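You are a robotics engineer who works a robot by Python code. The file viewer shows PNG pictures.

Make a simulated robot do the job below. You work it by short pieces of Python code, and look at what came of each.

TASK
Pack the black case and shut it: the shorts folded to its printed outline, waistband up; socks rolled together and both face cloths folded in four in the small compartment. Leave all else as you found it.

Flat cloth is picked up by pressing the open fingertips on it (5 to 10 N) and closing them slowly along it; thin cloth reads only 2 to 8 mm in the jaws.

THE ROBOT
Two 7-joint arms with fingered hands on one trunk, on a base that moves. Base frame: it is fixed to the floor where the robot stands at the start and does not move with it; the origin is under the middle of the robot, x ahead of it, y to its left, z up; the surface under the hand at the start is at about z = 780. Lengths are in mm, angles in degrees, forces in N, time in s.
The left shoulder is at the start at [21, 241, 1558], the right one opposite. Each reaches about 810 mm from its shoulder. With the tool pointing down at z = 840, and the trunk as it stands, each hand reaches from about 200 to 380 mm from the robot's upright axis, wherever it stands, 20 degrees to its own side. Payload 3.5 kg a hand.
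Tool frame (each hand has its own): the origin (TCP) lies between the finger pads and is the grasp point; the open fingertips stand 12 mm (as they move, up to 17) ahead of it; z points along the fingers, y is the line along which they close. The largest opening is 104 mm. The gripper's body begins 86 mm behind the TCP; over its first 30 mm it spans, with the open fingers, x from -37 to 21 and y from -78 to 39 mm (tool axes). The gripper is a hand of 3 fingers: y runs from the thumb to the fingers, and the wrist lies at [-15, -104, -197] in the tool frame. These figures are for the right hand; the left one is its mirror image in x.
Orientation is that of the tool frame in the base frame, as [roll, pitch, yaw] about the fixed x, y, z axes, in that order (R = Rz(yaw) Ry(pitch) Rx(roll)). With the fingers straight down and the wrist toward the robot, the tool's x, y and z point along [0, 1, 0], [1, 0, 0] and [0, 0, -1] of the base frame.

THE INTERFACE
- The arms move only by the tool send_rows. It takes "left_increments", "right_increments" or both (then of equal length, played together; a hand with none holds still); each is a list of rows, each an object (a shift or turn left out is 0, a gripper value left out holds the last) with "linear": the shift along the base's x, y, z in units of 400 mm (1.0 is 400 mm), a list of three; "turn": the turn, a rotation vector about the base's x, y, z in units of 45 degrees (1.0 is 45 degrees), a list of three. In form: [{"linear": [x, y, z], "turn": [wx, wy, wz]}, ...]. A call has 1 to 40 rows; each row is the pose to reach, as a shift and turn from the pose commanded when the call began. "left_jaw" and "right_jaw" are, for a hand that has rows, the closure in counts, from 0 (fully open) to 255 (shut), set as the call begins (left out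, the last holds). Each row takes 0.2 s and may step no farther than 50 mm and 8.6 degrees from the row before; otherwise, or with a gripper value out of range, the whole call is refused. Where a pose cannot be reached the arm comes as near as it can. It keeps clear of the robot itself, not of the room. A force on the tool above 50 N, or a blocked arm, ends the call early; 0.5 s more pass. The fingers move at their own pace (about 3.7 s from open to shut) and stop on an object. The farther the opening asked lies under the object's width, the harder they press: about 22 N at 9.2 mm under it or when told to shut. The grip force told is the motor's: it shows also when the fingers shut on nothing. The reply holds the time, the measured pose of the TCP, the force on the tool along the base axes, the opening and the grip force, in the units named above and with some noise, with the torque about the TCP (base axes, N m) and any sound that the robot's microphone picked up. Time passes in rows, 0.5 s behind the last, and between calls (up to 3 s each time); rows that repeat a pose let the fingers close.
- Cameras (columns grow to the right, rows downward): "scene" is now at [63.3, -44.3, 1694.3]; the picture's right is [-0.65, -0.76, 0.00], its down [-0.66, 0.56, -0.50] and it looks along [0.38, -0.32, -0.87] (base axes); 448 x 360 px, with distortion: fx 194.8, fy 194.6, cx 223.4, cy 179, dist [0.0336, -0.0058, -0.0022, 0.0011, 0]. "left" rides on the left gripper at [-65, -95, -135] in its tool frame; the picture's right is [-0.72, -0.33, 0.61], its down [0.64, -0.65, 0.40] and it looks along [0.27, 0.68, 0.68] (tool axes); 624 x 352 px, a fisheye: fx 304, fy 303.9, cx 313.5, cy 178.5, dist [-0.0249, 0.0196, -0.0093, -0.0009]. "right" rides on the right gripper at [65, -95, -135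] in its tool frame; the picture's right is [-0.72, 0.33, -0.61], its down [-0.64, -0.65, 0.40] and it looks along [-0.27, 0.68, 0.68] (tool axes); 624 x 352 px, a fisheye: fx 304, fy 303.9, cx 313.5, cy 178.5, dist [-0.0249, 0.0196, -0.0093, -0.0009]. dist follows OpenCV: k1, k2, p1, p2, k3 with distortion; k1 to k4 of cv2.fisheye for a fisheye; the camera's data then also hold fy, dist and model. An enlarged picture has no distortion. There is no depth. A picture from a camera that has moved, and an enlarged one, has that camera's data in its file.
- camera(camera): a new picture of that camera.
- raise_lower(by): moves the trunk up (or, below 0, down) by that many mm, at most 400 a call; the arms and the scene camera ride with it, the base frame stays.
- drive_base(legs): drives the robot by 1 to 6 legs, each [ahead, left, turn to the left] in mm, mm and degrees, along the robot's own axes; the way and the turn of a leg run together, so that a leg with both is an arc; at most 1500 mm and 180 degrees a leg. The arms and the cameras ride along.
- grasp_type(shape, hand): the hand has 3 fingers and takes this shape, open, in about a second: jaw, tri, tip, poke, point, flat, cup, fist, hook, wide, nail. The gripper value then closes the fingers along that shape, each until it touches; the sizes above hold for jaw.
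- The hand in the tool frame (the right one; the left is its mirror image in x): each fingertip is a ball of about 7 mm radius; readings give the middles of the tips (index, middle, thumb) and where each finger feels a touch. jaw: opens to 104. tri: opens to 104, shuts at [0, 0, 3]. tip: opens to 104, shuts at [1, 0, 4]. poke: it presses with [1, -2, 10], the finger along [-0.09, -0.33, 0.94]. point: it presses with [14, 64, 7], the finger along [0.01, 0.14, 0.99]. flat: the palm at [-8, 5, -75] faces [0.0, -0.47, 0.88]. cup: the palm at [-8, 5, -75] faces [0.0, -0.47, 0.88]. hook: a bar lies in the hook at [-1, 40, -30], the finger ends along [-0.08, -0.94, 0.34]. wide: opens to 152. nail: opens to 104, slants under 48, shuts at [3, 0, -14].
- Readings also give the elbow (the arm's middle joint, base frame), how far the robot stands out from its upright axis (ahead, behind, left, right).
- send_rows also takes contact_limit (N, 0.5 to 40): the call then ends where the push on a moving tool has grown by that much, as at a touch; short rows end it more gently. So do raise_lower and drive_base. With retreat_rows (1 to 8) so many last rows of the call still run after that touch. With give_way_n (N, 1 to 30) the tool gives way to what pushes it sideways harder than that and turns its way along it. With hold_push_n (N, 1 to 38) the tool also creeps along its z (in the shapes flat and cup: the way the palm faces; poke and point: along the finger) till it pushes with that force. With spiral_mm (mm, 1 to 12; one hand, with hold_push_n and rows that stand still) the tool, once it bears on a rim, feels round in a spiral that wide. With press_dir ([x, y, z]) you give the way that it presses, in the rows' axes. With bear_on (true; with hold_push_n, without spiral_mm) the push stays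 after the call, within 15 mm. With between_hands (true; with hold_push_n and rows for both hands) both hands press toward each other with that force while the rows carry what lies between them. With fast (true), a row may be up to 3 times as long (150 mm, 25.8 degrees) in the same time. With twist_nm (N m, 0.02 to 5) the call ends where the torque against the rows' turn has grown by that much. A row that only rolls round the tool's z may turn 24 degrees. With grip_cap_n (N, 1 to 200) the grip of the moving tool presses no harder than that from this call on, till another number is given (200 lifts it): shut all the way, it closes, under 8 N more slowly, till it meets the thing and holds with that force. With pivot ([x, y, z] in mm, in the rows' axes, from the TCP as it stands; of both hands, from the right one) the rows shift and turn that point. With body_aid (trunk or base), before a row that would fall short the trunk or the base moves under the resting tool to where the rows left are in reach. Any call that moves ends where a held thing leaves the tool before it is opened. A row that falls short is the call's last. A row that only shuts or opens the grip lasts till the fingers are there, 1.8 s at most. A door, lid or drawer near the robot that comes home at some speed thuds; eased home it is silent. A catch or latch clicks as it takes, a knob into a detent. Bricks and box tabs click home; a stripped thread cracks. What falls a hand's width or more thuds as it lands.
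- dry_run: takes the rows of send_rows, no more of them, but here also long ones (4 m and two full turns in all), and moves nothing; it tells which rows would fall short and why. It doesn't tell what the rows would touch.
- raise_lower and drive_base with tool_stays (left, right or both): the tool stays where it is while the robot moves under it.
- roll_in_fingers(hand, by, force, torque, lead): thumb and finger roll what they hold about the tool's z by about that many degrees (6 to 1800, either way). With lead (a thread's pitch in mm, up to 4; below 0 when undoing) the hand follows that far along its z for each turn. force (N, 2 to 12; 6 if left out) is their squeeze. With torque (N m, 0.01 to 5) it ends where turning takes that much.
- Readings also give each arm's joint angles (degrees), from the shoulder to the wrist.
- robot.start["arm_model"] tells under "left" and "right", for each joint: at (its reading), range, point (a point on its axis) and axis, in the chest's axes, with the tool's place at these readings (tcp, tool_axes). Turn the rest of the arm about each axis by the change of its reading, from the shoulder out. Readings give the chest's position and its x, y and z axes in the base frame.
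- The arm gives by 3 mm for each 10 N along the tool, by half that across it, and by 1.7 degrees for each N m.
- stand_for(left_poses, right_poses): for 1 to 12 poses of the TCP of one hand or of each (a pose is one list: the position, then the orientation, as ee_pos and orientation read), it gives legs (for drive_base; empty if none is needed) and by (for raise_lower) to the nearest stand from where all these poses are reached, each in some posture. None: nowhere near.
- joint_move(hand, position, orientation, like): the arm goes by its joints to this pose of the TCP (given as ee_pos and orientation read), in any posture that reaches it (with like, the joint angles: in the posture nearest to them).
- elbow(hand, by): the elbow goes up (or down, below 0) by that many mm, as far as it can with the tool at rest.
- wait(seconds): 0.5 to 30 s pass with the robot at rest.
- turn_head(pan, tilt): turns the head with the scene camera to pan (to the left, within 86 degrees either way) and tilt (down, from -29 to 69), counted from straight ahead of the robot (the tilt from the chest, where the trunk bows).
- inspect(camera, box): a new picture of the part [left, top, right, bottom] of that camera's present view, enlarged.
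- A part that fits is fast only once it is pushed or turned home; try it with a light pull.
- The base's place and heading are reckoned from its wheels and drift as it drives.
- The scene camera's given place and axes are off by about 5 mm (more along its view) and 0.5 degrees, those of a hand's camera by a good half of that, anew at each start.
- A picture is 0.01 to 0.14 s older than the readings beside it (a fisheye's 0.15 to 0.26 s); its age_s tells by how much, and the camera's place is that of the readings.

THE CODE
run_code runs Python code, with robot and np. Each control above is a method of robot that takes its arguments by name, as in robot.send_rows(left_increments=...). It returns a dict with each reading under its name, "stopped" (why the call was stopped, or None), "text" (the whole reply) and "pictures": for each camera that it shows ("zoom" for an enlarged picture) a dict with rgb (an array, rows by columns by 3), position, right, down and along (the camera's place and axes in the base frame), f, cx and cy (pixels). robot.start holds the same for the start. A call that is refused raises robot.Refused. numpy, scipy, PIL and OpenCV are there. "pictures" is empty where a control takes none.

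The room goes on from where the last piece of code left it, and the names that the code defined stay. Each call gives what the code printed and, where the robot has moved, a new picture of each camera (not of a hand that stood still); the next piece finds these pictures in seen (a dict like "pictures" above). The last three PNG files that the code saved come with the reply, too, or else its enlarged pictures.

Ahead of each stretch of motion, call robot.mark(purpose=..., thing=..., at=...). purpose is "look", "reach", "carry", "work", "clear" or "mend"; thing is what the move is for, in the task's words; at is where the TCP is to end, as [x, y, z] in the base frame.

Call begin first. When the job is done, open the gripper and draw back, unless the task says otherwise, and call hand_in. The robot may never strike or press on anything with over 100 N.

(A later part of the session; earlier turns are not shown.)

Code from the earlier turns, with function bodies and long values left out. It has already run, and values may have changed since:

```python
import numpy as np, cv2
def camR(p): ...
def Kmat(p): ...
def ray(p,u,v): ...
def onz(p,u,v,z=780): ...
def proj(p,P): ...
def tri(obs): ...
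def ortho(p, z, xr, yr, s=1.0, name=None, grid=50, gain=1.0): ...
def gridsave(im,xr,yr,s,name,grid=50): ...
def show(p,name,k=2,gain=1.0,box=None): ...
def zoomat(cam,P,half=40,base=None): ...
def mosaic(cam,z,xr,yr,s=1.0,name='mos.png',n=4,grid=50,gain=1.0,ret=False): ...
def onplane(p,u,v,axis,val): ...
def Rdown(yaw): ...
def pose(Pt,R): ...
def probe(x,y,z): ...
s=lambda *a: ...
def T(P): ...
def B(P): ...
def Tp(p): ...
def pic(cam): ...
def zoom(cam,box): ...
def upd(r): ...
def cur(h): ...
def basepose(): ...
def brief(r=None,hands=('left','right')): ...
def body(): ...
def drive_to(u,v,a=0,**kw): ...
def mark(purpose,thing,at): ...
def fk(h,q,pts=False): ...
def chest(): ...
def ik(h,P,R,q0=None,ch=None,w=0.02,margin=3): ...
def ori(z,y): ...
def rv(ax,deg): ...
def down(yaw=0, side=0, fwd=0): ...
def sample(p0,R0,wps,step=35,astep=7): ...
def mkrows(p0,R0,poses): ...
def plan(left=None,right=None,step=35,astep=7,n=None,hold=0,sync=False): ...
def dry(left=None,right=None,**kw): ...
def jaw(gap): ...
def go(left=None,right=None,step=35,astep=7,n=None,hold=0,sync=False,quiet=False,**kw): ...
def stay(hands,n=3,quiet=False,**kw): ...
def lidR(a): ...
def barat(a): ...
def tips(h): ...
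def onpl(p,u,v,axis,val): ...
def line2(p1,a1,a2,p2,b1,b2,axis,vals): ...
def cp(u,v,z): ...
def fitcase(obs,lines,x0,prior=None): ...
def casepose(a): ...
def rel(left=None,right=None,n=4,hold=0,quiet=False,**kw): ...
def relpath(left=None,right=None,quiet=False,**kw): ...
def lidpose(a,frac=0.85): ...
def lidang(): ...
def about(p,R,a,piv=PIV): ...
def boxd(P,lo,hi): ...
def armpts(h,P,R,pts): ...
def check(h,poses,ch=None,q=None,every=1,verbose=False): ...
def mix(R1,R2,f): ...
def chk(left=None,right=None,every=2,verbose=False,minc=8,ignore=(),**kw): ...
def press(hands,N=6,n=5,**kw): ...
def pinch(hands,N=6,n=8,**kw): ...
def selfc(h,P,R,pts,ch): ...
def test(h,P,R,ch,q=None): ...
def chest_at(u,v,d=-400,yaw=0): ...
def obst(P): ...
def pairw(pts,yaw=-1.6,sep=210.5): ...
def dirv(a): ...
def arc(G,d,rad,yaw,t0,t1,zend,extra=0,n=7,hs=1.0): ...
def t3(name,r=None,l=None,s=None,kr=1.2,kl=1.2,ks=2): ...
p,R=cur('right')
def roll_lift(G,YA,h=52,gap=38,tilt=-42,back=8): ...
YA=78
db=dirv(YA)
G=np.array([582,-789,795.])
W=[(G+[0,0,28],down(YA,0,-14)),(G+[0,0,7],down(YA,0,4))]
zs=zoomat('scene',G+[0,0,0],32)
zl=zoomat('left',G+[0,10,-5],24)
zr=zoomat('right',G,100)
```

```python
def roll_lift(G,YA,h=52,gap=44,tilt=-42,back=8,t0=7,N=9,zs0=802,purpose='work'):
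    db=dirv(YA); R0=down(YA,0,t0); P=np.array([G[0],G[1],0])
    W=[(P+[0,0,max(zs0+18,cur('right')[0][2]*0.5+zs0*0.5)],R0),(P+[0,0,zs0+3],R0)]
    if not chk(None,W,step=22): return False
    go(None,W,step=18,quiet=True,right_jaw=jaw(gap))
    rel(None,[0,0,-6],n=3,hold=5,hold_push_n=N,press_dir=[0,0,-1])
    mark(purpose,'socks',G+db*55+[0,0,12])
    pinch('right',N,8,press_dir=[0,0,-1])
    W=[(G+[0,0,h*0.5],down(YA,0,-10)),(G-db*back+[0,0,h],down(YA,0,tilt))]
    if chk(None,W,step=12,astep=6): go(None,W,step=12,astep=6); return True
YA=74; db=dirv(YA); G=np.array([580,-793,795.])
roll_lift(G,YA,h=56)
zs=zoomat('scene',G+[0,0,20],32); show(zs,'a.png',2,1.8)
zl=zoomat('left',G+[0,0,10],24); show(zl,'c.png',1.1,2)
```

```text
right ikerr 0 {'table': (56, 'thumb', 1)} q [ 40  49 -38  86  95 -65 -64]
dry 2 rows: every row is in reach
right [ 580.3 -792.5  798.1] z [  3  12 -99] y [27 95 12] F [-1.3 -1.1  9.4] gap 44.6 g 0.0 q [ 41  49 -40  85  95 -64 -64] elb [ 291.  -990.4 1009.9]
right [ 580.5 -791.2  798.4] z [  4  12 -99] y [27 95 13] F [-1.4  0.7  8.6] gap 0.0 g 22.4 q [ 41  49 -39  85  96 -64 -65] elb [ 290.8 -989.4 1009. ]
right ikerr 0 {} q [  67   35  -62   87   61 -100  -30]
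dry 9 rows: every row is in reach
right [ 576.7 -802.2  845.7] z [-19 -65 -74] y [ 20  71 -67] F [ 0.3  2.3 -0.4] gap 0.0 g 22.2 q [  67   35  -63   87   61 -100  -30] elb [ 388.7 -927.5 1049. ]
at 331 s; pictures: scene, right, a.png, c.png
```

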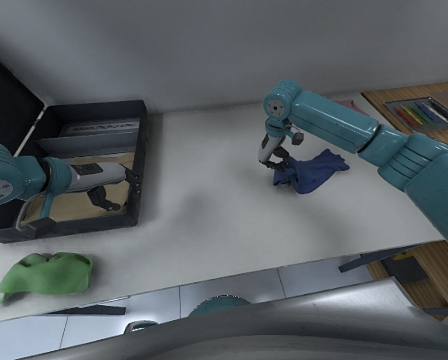

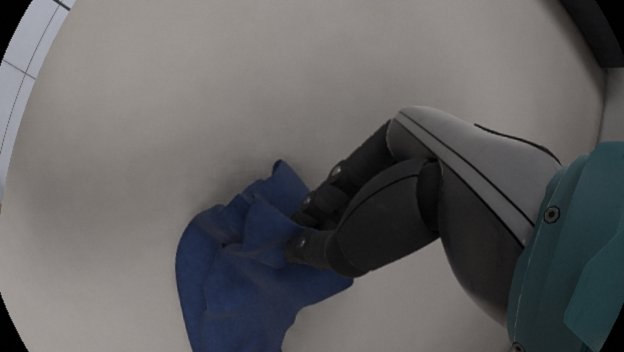

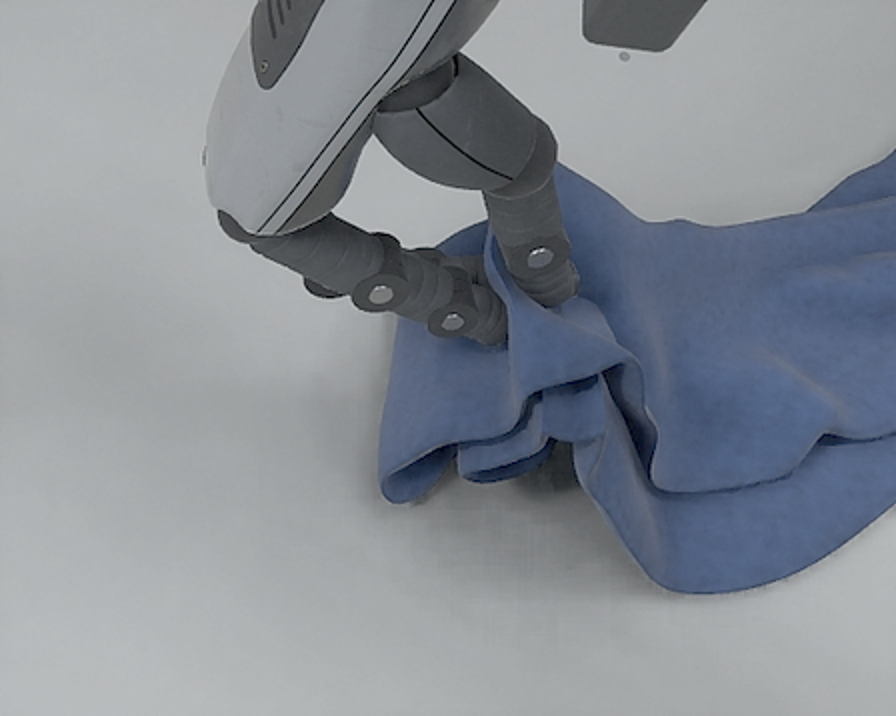

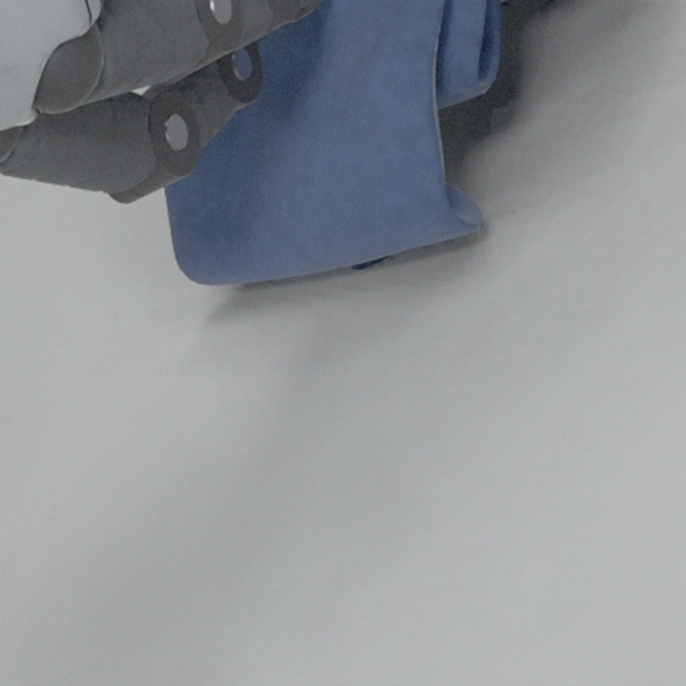

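```python
def roll_lay(YA,dist,z0,z1,tilt=-52):
    db=dirv(YA); p,R=cur('right'); P=np.array([p[0],p[1],0])
    W=[(P+db*8+[0,0,z0],down(YA,0,tilt)),(P+db*dist*0.5+[0,0,z0-(z0-z1)*0.45],down(YA,0,tilt)),(P+db*dist+[0,0,z1],down(YA,0,tilt+2))]
    if chk(None,W,step=10,astep=4,minc=0): go(None,W,step=10,astep=4); return True
roll_lay(YA,78,836,809)
p,R=cur('right')
zs=zoomat('scene',p-db*20,32); show(zs,'a.png',2,1.8)
zl=zoomat('left',p-db*20-[0,0,10],26); show(zl,'c.png',1.1,2)
```

```text
right ikerr 0 {'table': (24, 'knuckle', 9)} q [  69   16  -70   67   54 -100  -29]
dry 10 rows: every row is in reach
right [ 598.8 -727.1  809.7] z [-21 -73 -65] y [ 18  62 -76] F [ 0.4  2.7 -0.2] gap 0.0 g 22.1 q [  69   16  -69   67   53 -100  -29] elb [ 423.8 -832.6 1038. ]
at 334 s; pictures: scene, right, a.png, c.png
```

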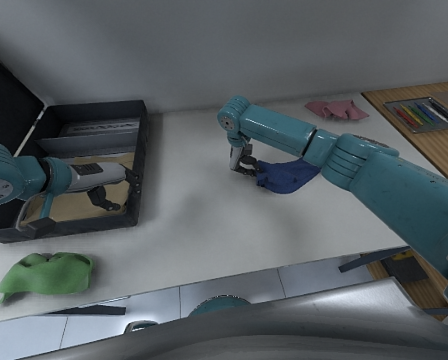

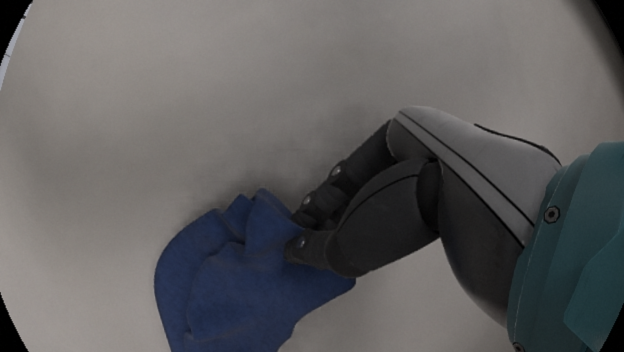

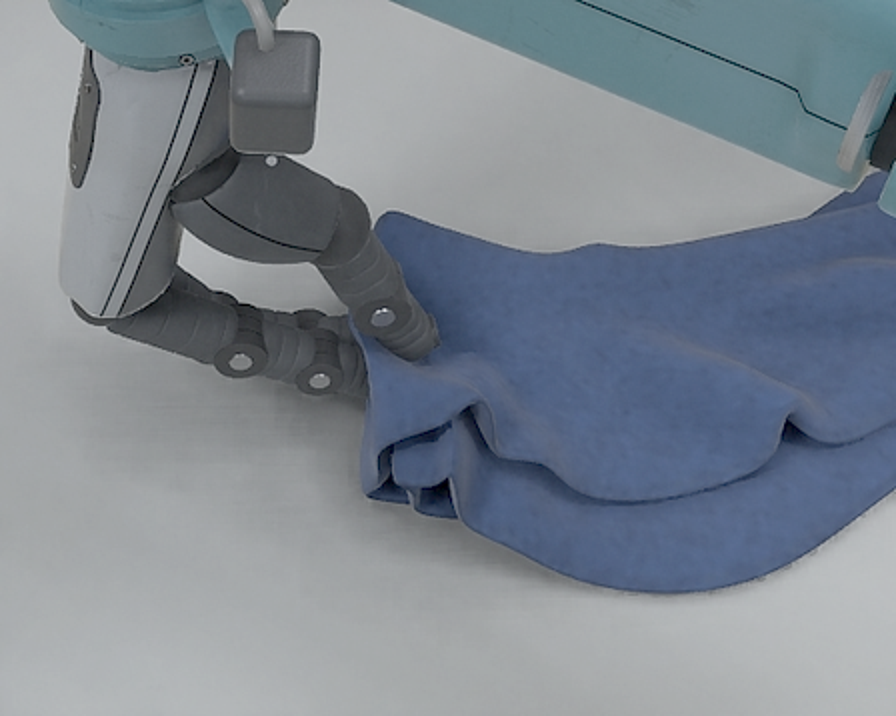

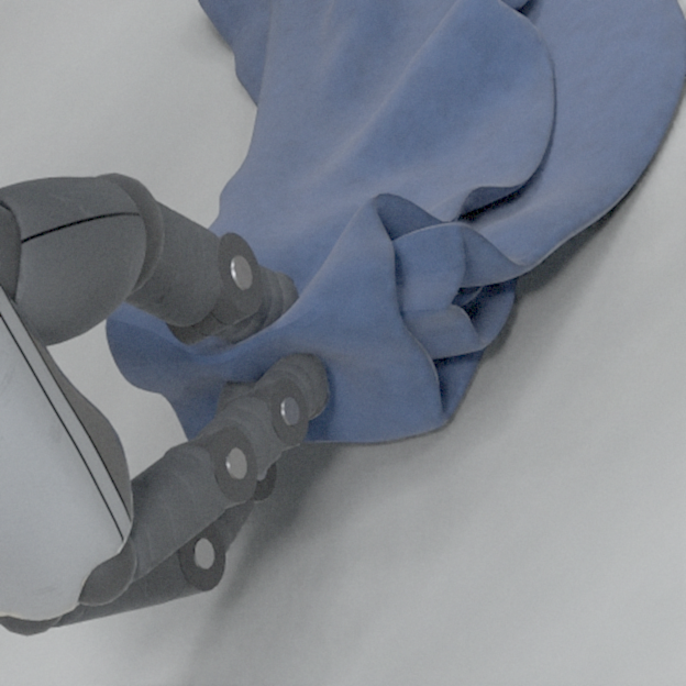

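```python
import inspect as _i
brief(None,['left','right']); body()
print(YA)
mosaic('scene',790,(450,850),(-1100,-600),1.8,'mos.png',gain=1.3,grid=50)
pr=pic('right'); show(pr,'r.png',1.6,1.2)
```

```text
left [ 503.1 -363.6  920. ] z [   0    0 -100] y [ 64 -77   0] F [-0.1  0.7  0.1] gap 32.2 g 0.0 q [ 42  55 -38 132  63 -73  10] elb [ 293.1  -55.4 1034. ]
right [ 598.8 -727.1  809.7] z [-21 -73 -65] y [ 18  62 -76] F [ 0.4  2.7 -0.2] gap 0.0 g 22.1 q [  69   16  -69   67   53 -100  -29] elb [ 423.8 -832.6 1038. ]
base [  91.2 -533.5   -0.7] chest [ 144.6 -531.9 1179.4] pitch 8.6 travel [-274.0, 480.0] out [600.0, 240.0, 550.0, 370.0] head [-9.9, 55.0] t 333.8
74
at 334 s; pictures: mos.png, r.png
```

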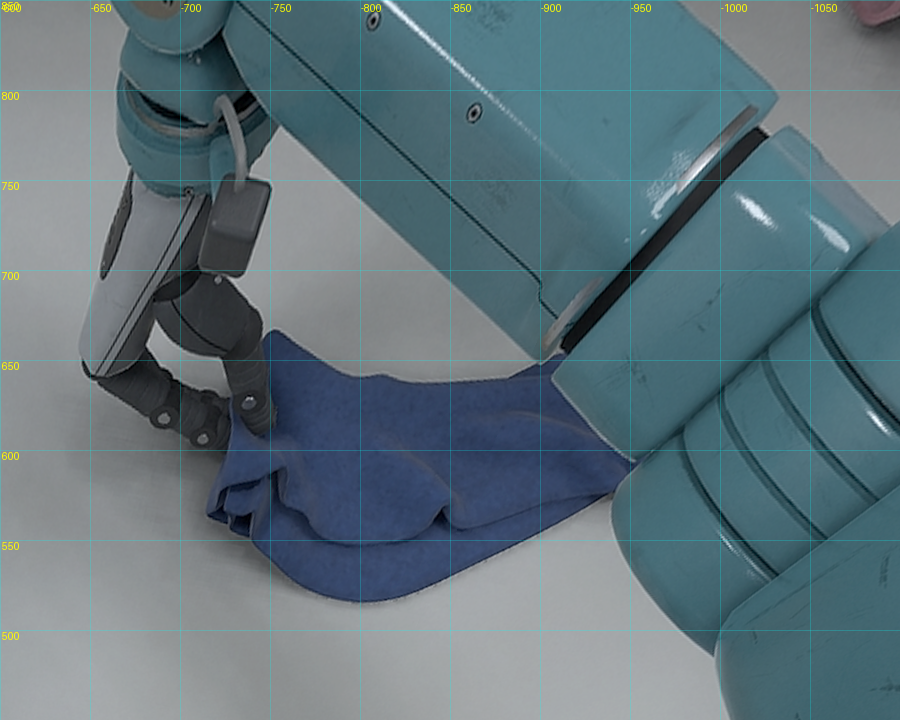

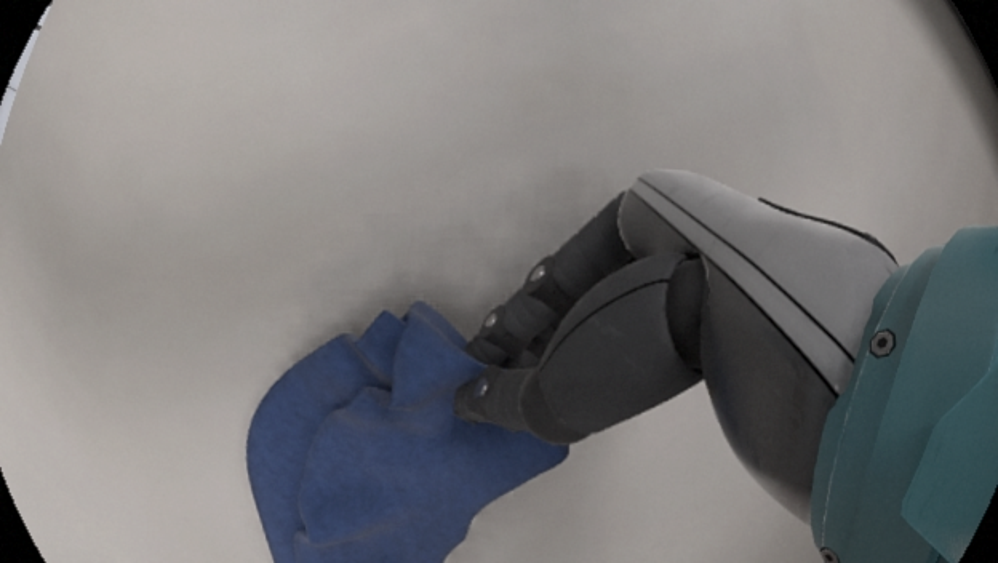

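```python
db=dirv(YA); p,R=cur('right')
mark('clear','socks',p+db*25+[0,0,70])
rel(None,[0,0,3],n=2,hold=2,right_jaw=jaw(17),quiet=True)
p,R=cur('right')
W=[(p+db*25+[0,0,10],R),(p+db*25+[0,0,70],down(YA,0,-15))]
if chk(None,W,step=14,astep=6,minc=0): go(None,W,step=14,astep=6)
mosaic('scene',790,(450,850),(-1100,-600),1.8,'mos.png',gain=1.3,grid=50)
pr=pic('right'); show(pr,'r.png',1.6,1.2)
```

```text
right ikerr 0 {'table': (33, 'knuckle', 0)} q [ 62  32 -49  90  70 -88 -31]
dry 8 rows: every row is in reach
right [ 605.5 -703.3  883. ] z [ -7 -25 -97] y [ 27  93 -26] F [ 0.5  0.9 -0.1] gap 18.6 g 0.1 q [ 63  32 -50  90  70 -88 -31] elb [ 387.5 -917.6 1036. ]
at 337 s; pictures: scene, right, mos.png, r.png
```

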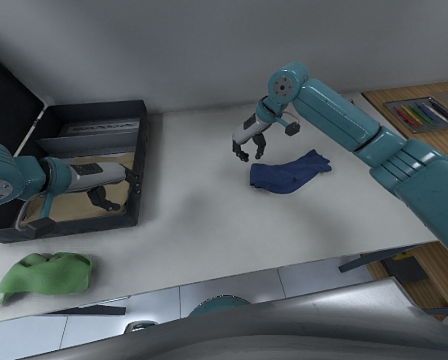

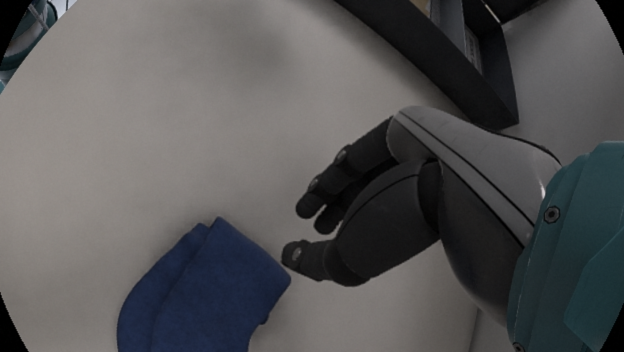

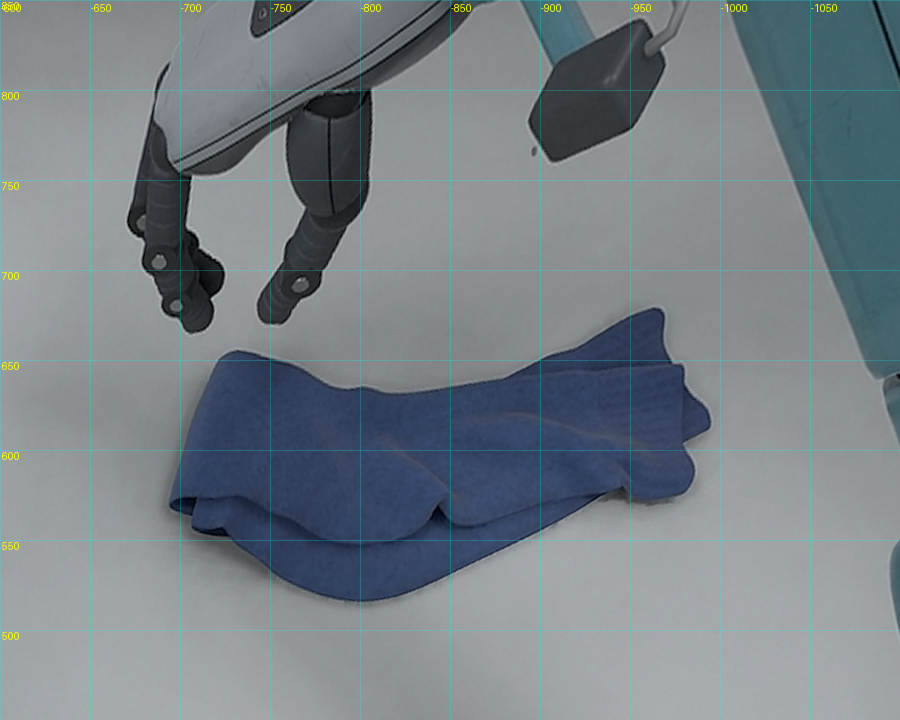

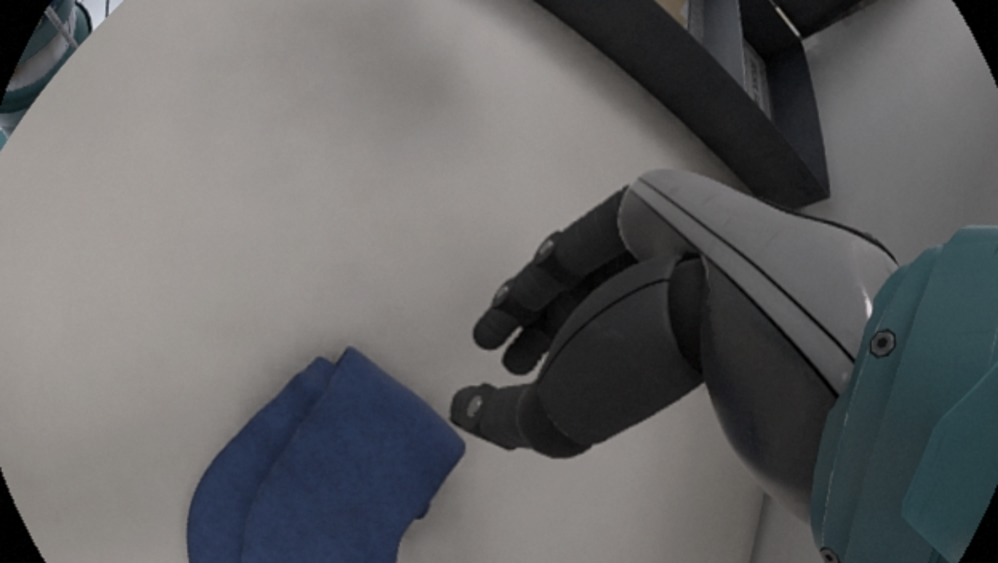

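```python
zs=zoomat('scene',[590,-740,790],22); show(zs,'zs.png',2,1.5)
zr=zoomat('right',[595,-740,795],70); show(zr,'zr.png',1.6,1.5)
```

```text
at 337 s; pictures: zs.png, zr.png
```

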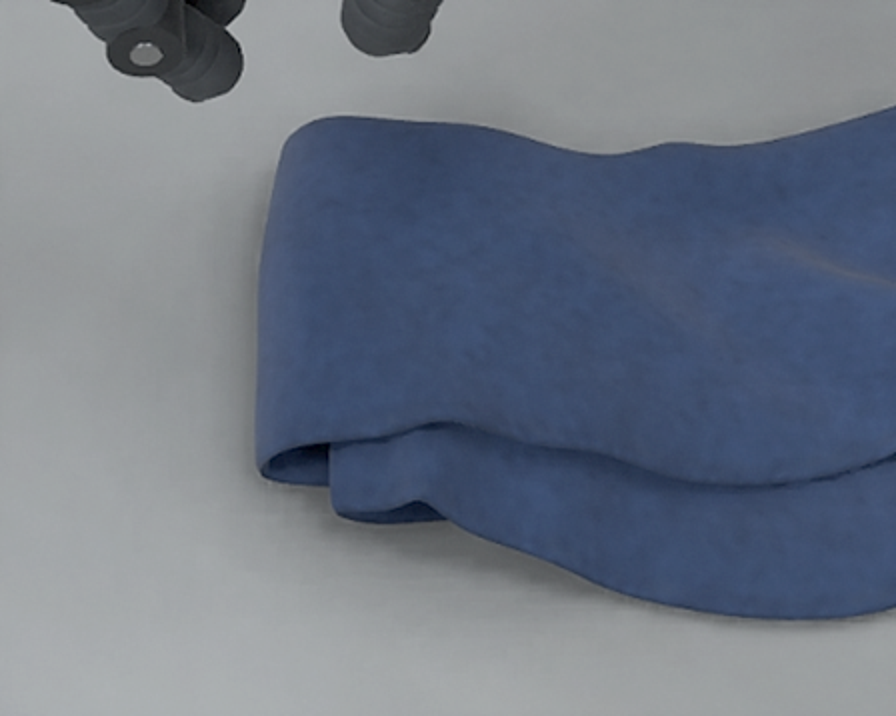

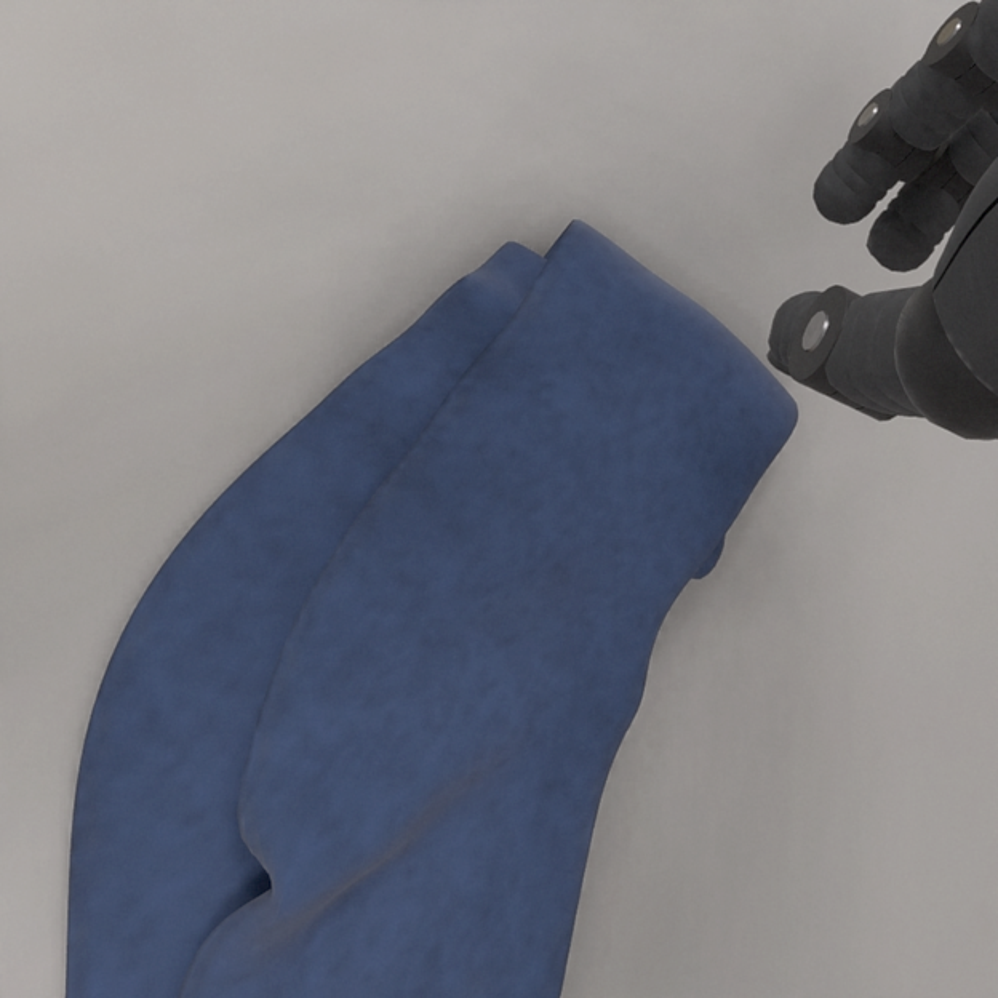

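```python
for nm,(c,r_),z in (('rear near',(575,222),795),('rear far',(795,405),795),('core bump',(712,572),786),('lower rear',(512,243),795),('heel top',(245,820),787),('heel low',(75,850),783),('far edge',(610,770),785)):
    print(nm,onz(zr,c/1.6,r_/1.6,z))
for nm,(c,r_),z in (('rear near',(262,470),795),('rear far',(300,125),795),('core bump',(670,145),786),('lower rear',(333,480),795)):
    print(nm,onz(zs,c/2,r_/2,z))
pl=pic('left'); print(proj(pl,[590,-740,790]))
zl=zoomat('left',[590,-760,790],40); show(zl,'zl.png',1.5,1.5)
```

```text
rear near [ 570.5 -696.1  795. ]
rear far [ 647.5 -722.3  795. ]
core bump [ 641.7 -769.2  786. ]
lower rear [ 557.9 -706.7  795. ]
heel top [ 556.3 -832.1  787. ]
heel low [ 530.  -840.7  783. ]
far edge [ 631.  -816.4  785. ]
rear near [ 566.1 -693.2  795. ]
rear far [ 650.  -724.2  795. ]
core bump [ 636.8 -804.3  786. ]
lower rear [ 561.3 -706.3  795. ]
[[372.6  27.8]]
at 337 s; pictures: zl.png
```

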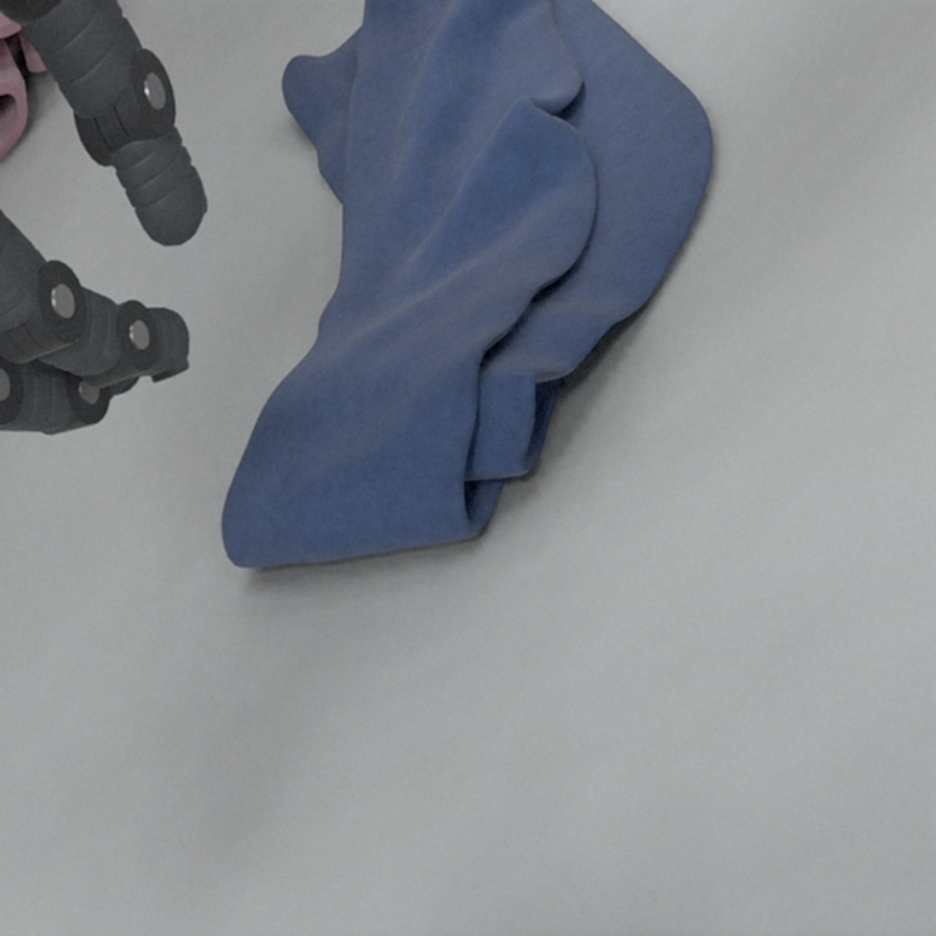

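```python
YA=82; G=np.array([594,-783,795.])
mark('reach','socks',G)
ok=roll_lift(G,YA,h=62,gap=44,tilt=-42,back=8,t0=9,N=9,zs0=806)
zs=zoomat('scene',[590,-800,810],30); show(zs,'zs.png',2,1.5)
zl=zoomat('left',[590,-780,810],45); show(zl,'zl.png',1.5,1.5)
```

```text
right ikerr 0 {'table': (58, 'thumb', 5)} q [ 44  42 -34  77  94 -76 -73]
dry 6 rows: every row is in reach
right [ 594.3 -782.5  799.5] z [  2  15 -99] y [13 98 15] F [ 0.3 -1.   9.5] gap 43.1 g 0.0 q [ 44  41 -35  75  94 -75 -75] elb [ 316.3 -961.2  996. ]
right [ 593.7 -781.7  798. ] z [  2  16 -99] y [13 98 16] F [-1.5 -0.4  9.2] gap 1.2 g 21.5 q [ 44  41 -35  75  95 -75 -75] elb [ 316.1 -960.2  995. ]
right ikerr 0 {} q [  66   31  -59   85   58 -103  -39]
dry 9 rows: every row is in reach
right [ 593.5 -792.1  852.9] z [ -9 -67 -74] y [ 11  73 -68] F [-0.1  2.5 -0.9] gap 0.0 g 22.0 q [  66   31  -60   85   58 -102  -39] elb [ 396.2 -910.5 1044. ]
at 347 s; pictures: scene, right, zs.png, zl.png
```

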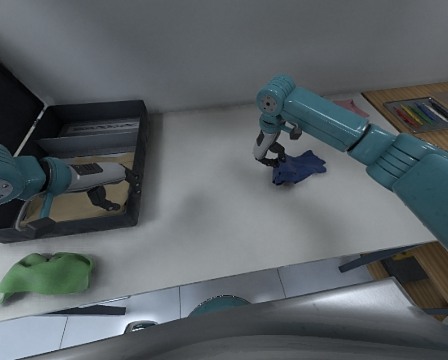

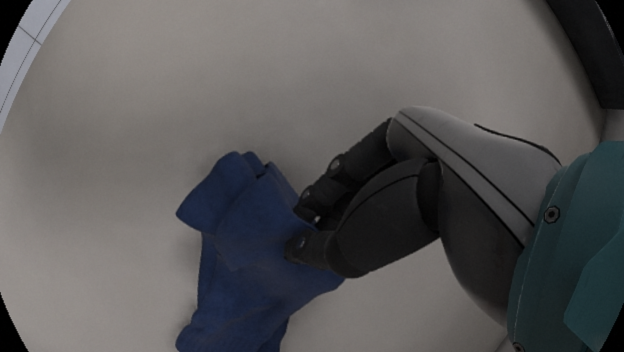

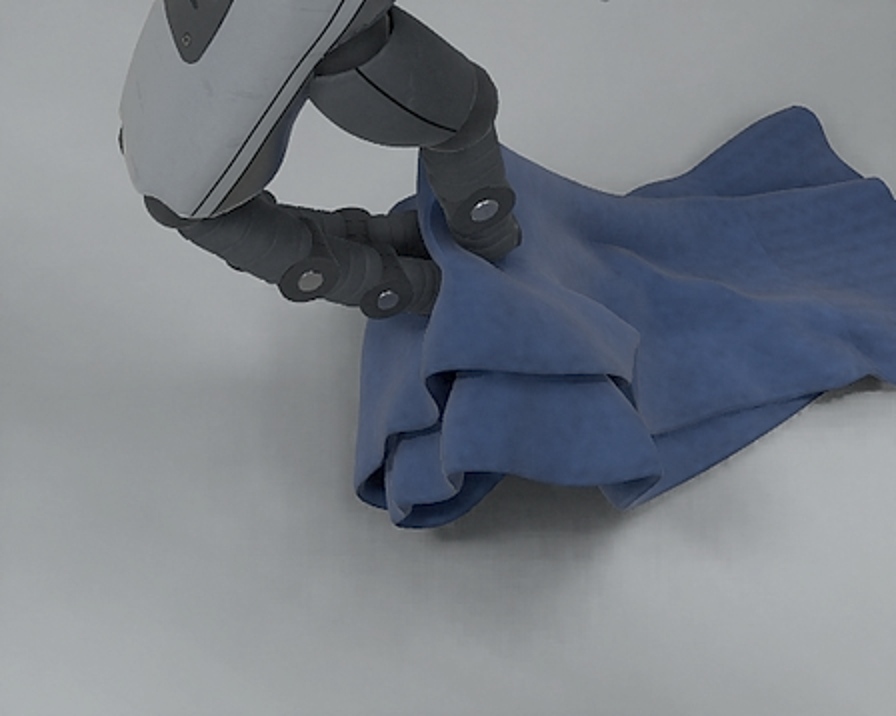

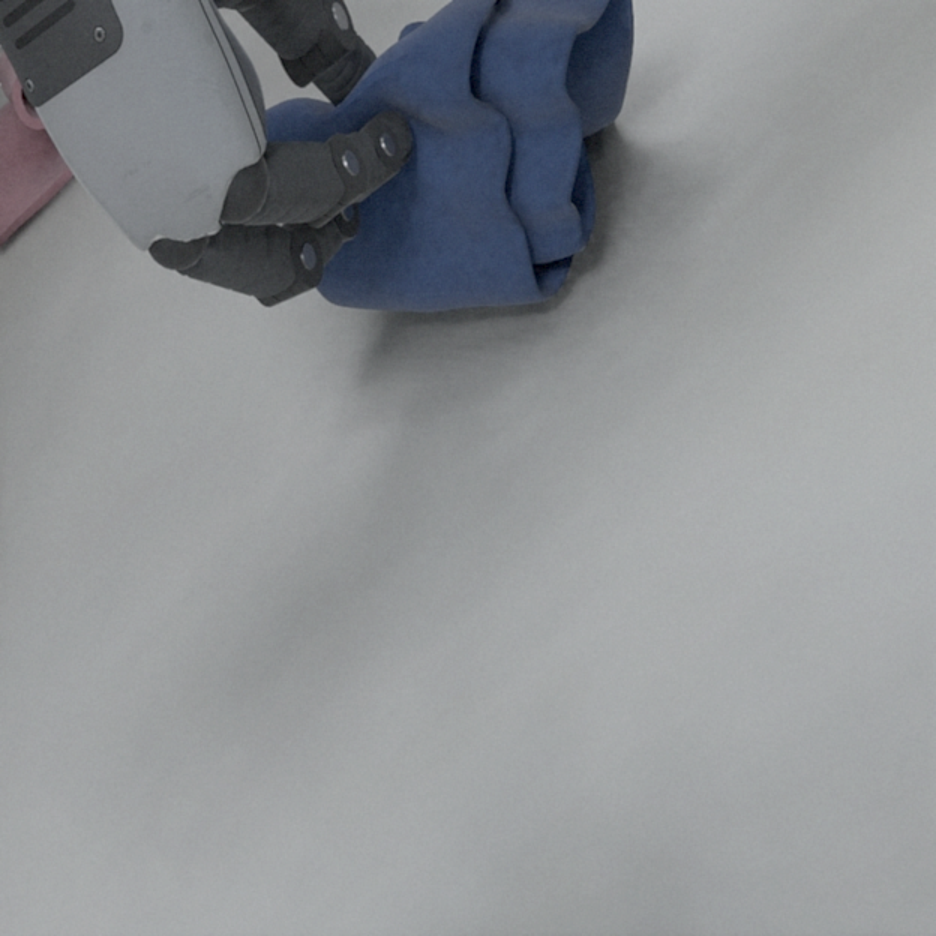

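```python
for nm,a,b in (('top near corner',(372,505),(552,296)),('low near corner',(402,526),(572,256))):
    print(nm,tri([(zs,a[0]/2,a[1]/2),(zl,b[0]/1.5,b[1]/1.5)]))
print(tips('right'))
```

```text
top near corner (array([ 559.6, -772.2,  790.9]), [0.3, 0.3])
low near corner (array([ 549.8, -775.7,  796.6]), [1.0, 1.0])
[[ 586.6 -790.5  847.2]
 [ 603.8 -792.   846.7]
 [ 591.4 -804.3  859.4]]
at 347 s; pictures: none, as the robot has not moved
```

```python
p,R=cur('right'); mark('work','socks',[p[0]+9,p[1]+66,814])
roll_lay(YA,68,843,814)
zs=zoomat('scene',[595,-770,800],30); show(zs,'zs.png',2,1.5)
zl=zoomat('left',[590,-760,800],45); show(zl,'zl.png',1.5,1.5)
```

```text
right ikerr 0 {'table': (29, 'knuckle', 9)} q [  68   16  -68   69   50 -101  -36]
dry 10 rows: every row is in reach
right [ 602.5 -724.1  813.8] z [-11 -75 -65] y [  9  64 -76] F [ 0.5  2.6 -0.1] gap 0.0 g 21.8 q [  67   16  -67   69   50 -101  -36] elb [ 421.4 -831.1 1032. ]
at 350 s; pictures: scene, right, zs.png, zl.png
```

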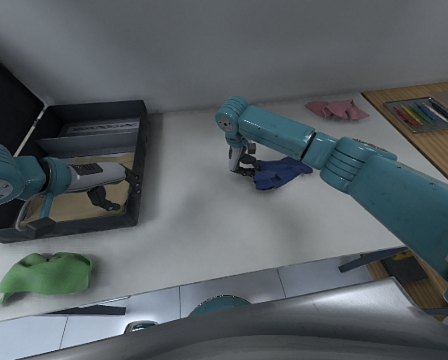

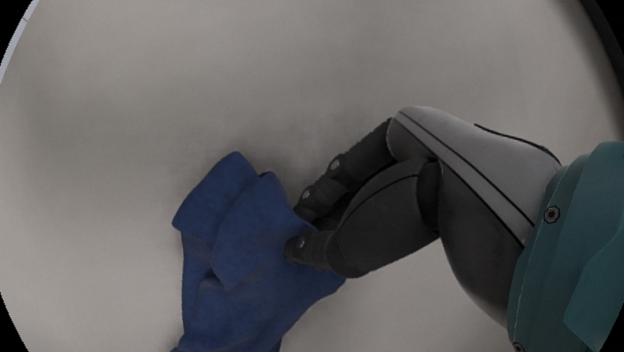

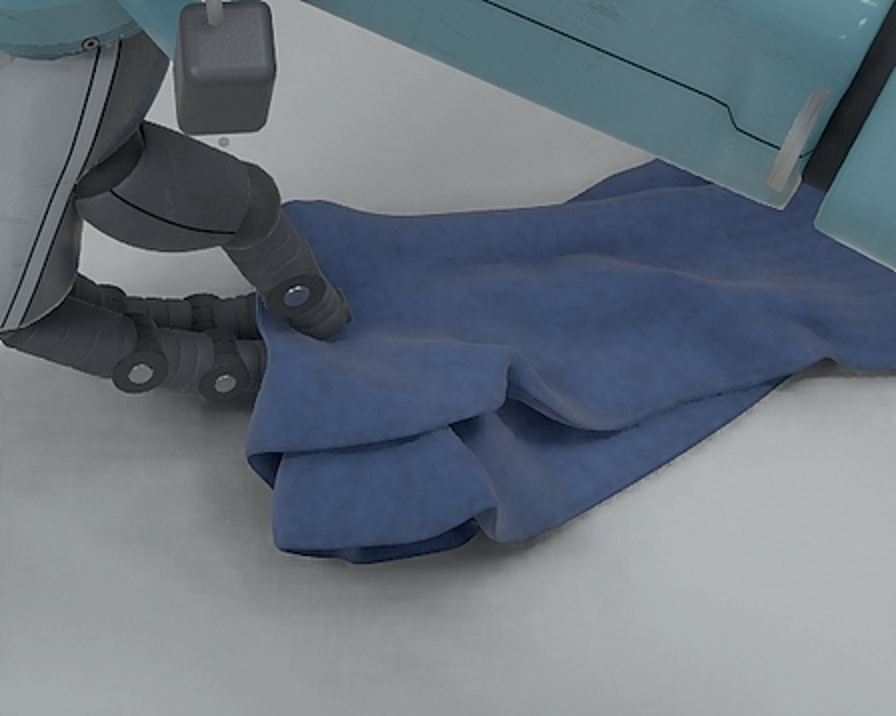

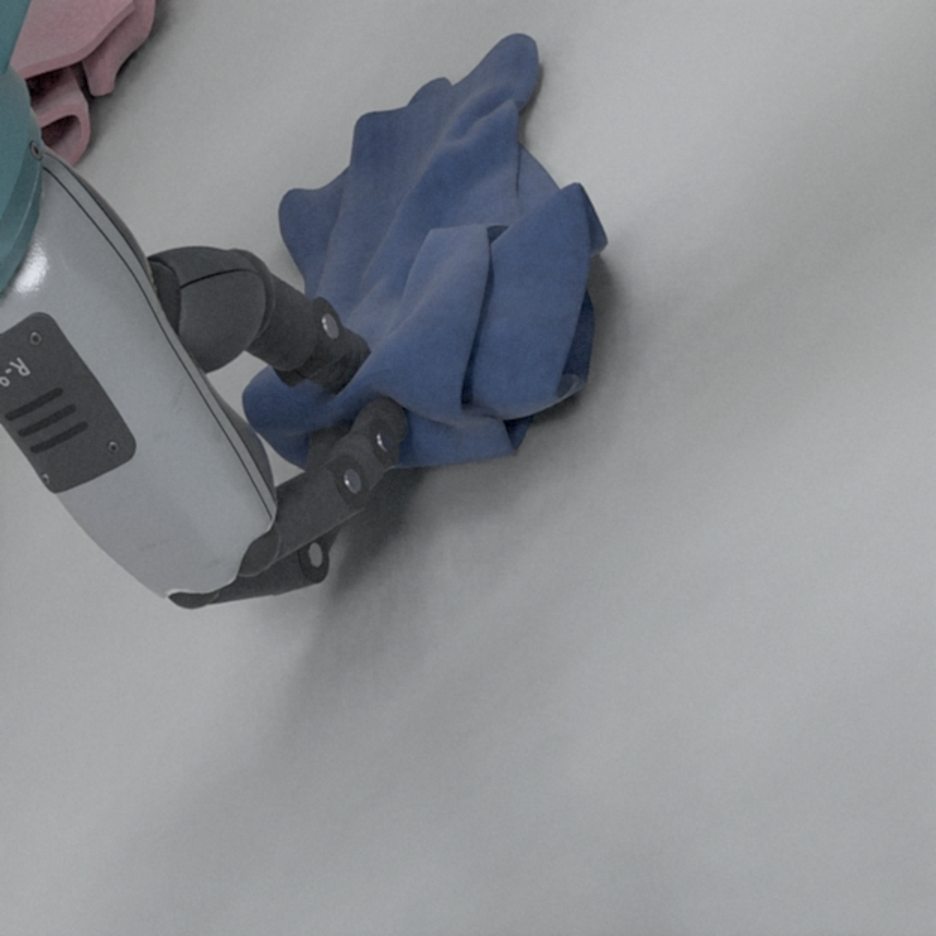

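```python
def roll_release(YA,up=70):
    db=dirv(YA); p,R=cur('right')
    mark('clear','socks',p+db*25+[0,0,up])
    rel(None,[0,0,3],n=2,hold=2,right_jaw=jaw(17),quiet=True)
    p,R=cur('right')
    W=[(p+db*25+[0,0,10],R),(p+db*20+[0,0,up],down(YA,0,-15))]
    if chk(None,W,step=14,astep=6,minc=0): go(None,W,step=14,astep=6)
roll_release(YA,62)
mosaic('scene',790,(450,750),(-1000,-650),2.5,'mos.png',gain=1.4,grid=50)
zl=zoomat('left',[590,-780,800],45); show(zl,'zl.png',1.5,1.5)
zr=zoomat('right',[595,-760,795],80); show(zr,'zr.png',1.5,1.5)
```

```text
right ikerr 0 {'table': (37, 'knuckle', 0)} q [ 61  29 -46  88  70 -92 -41]
dry 8 rows: every row is in reach
STOPPED: stopped in row 4 (right hand): the held thing left the tool; the commanded pose is now the measured one
right [ 605.8 -700.9  838.1] z [-10 -67 -74] y [ 10  73 -67] F [ 1.4  3.1 -0.5] gap 16.7 g 0.0 q [  68   16  -62   74   54 -102  -35] elb [ 422.5 -836.  1036. ]
at 353 s; pictures: scene, right, mos.png, zl.png, zr.png
```

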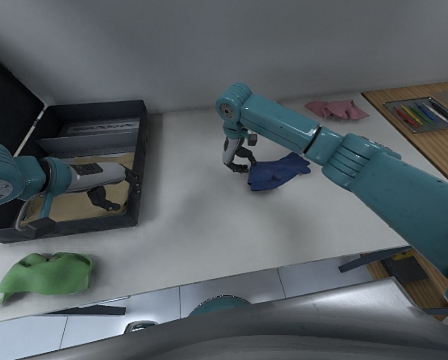

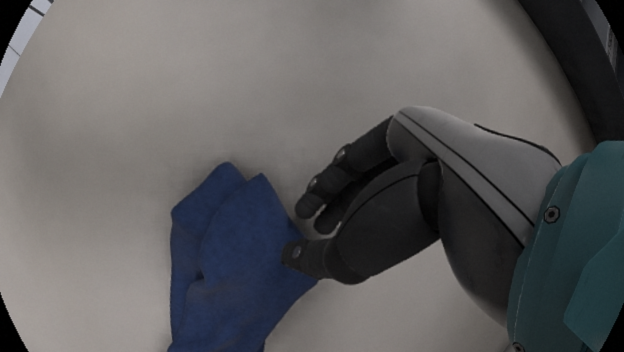

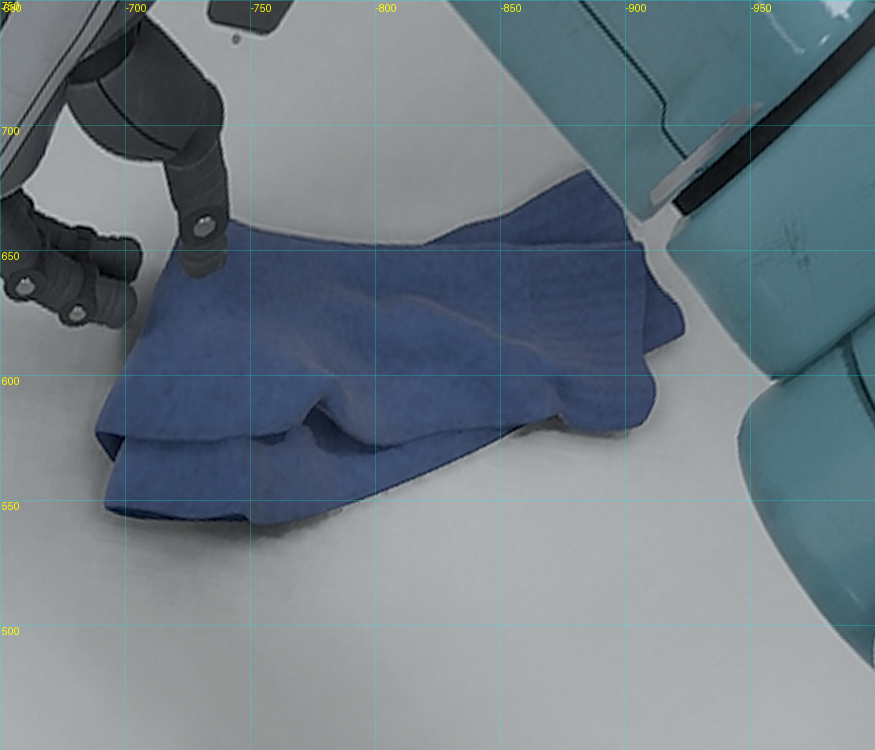

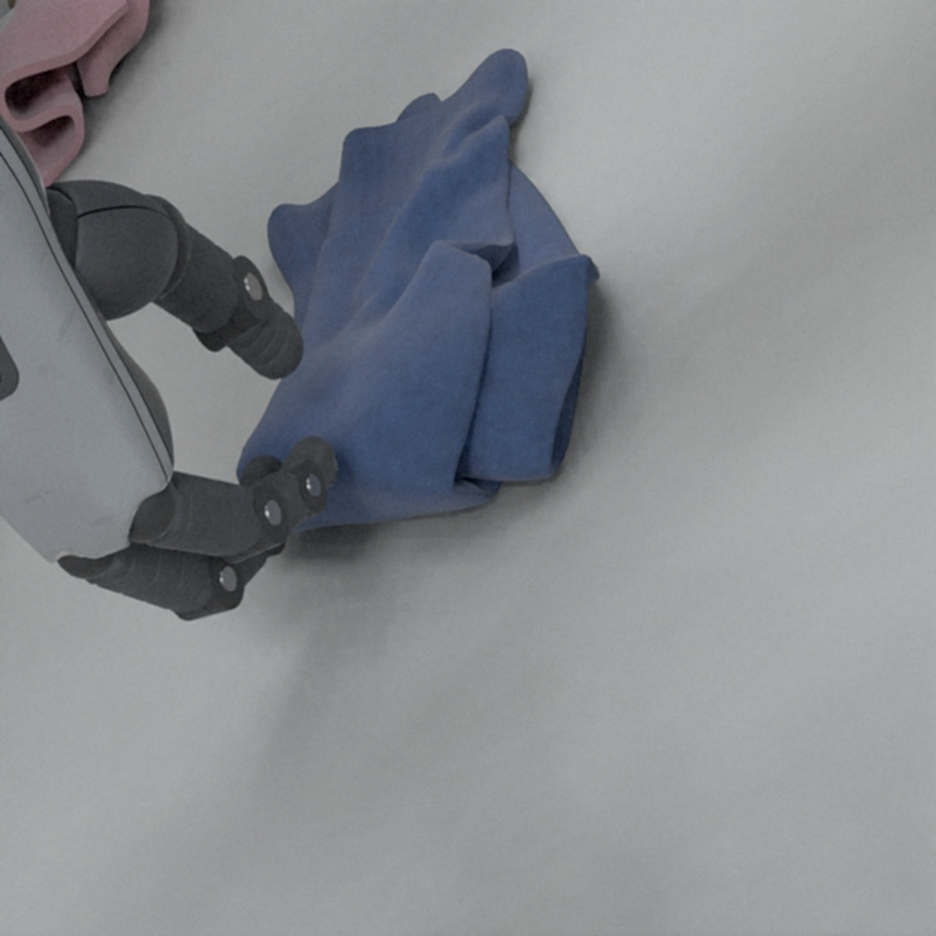

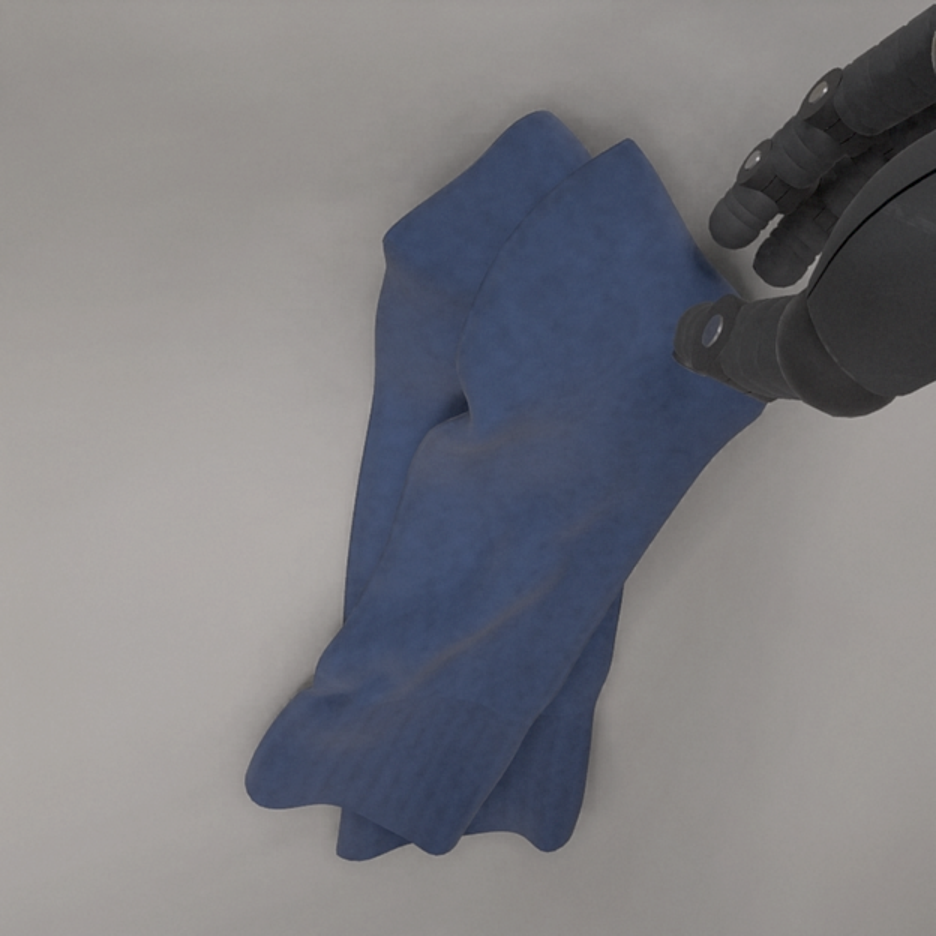

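```python
def roll_lift2(G,YA,h=62,gap=44,tilt=-42,back=8,t0=10,N=9,zs0=808,via=None):
    db=dirv(YA); R0=down(YA,0,t0); P=np.array([G[0],G[1],0])
    W=(via or [])+[(P+[0,0,zs0+22],R0),(P+[0,0,zs0+3],R0)]
    if not chk(None,W,step=22): return False
    go(None,W,step=18,quiet=True,right_jaw=jaw(gap))
    rel(None,[0,0,-7],n=3,hold=5,hold_push_n=N,press_dir=[0,0,-1])
    mark('work','socks',G+db*60+[0,0,18])
    pinch('right',N,8,press_dir=[0,0,-1])
    W=[(G+[0,0,h*0.5],down(YA,0,-10)),(G-db*back+[0,0,h],down(YA,0,tilt))]
    if chk(None,W,step=12,astep=6): go(None,W,step=12,astep=6); return True
YA=86; G=np.array([606,-790,795.])
mark('reach','socks',G)
ok=roll_lift2(G,YA,h=72,gap=44,t0=12,N=10,zs0=808,via=[(np.array([606,-735,850.]),down(YA,0,-18))])
zs=zoomat('scene',[600,-800,810],30); show(zs,'zs.png',2,1.5)
zl=zoomat('left',[595,-780,810],45); show(zl,'zl.png',1.5,1.5)
```

```text
right ikerr 0 {'table': (57, 'thumb', 8)} q [ 46  37 -29  67  94 -83 -82]
dry 9 rows: every row is in reach
right [ 606.2 -790.2  800.6] z [  2  21 -98] y [ 7 98 21] F [-0.9 -0.7 10.3] gap 45.0 g 0.3 q [ 46  37 -30  65  94 -82 -84] elb [ 331.8 -943.3  993. ]
right [ 606.8 -790.7  797.4] z [  2  21 -98] y [ 7 98 21] F [-0.5 -3.4  9.7] gap 0.0 g 21.9 q [ 46  36 -30  64  94 -82 -84] elb [ 332.5 -942.2  992. ]
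right ikerr 0 {'table': (57, 'thumb', 0)} q [  66   30  -56   83   56 -105  -46]
dry 10 rows: every row is in reach
right [ 604.5 -796.3  861.3] z [ -6 -67 -74] y [  5  74 -67] F [ 0.5  3.  -0.3] gap 0.0 g 22.1 q [  66   30  -56   82   57 -104  -46] elb [ 399.  -904.8 1043. ]
at 365 s; pictures: scene, right, zs.png, zl.png
```

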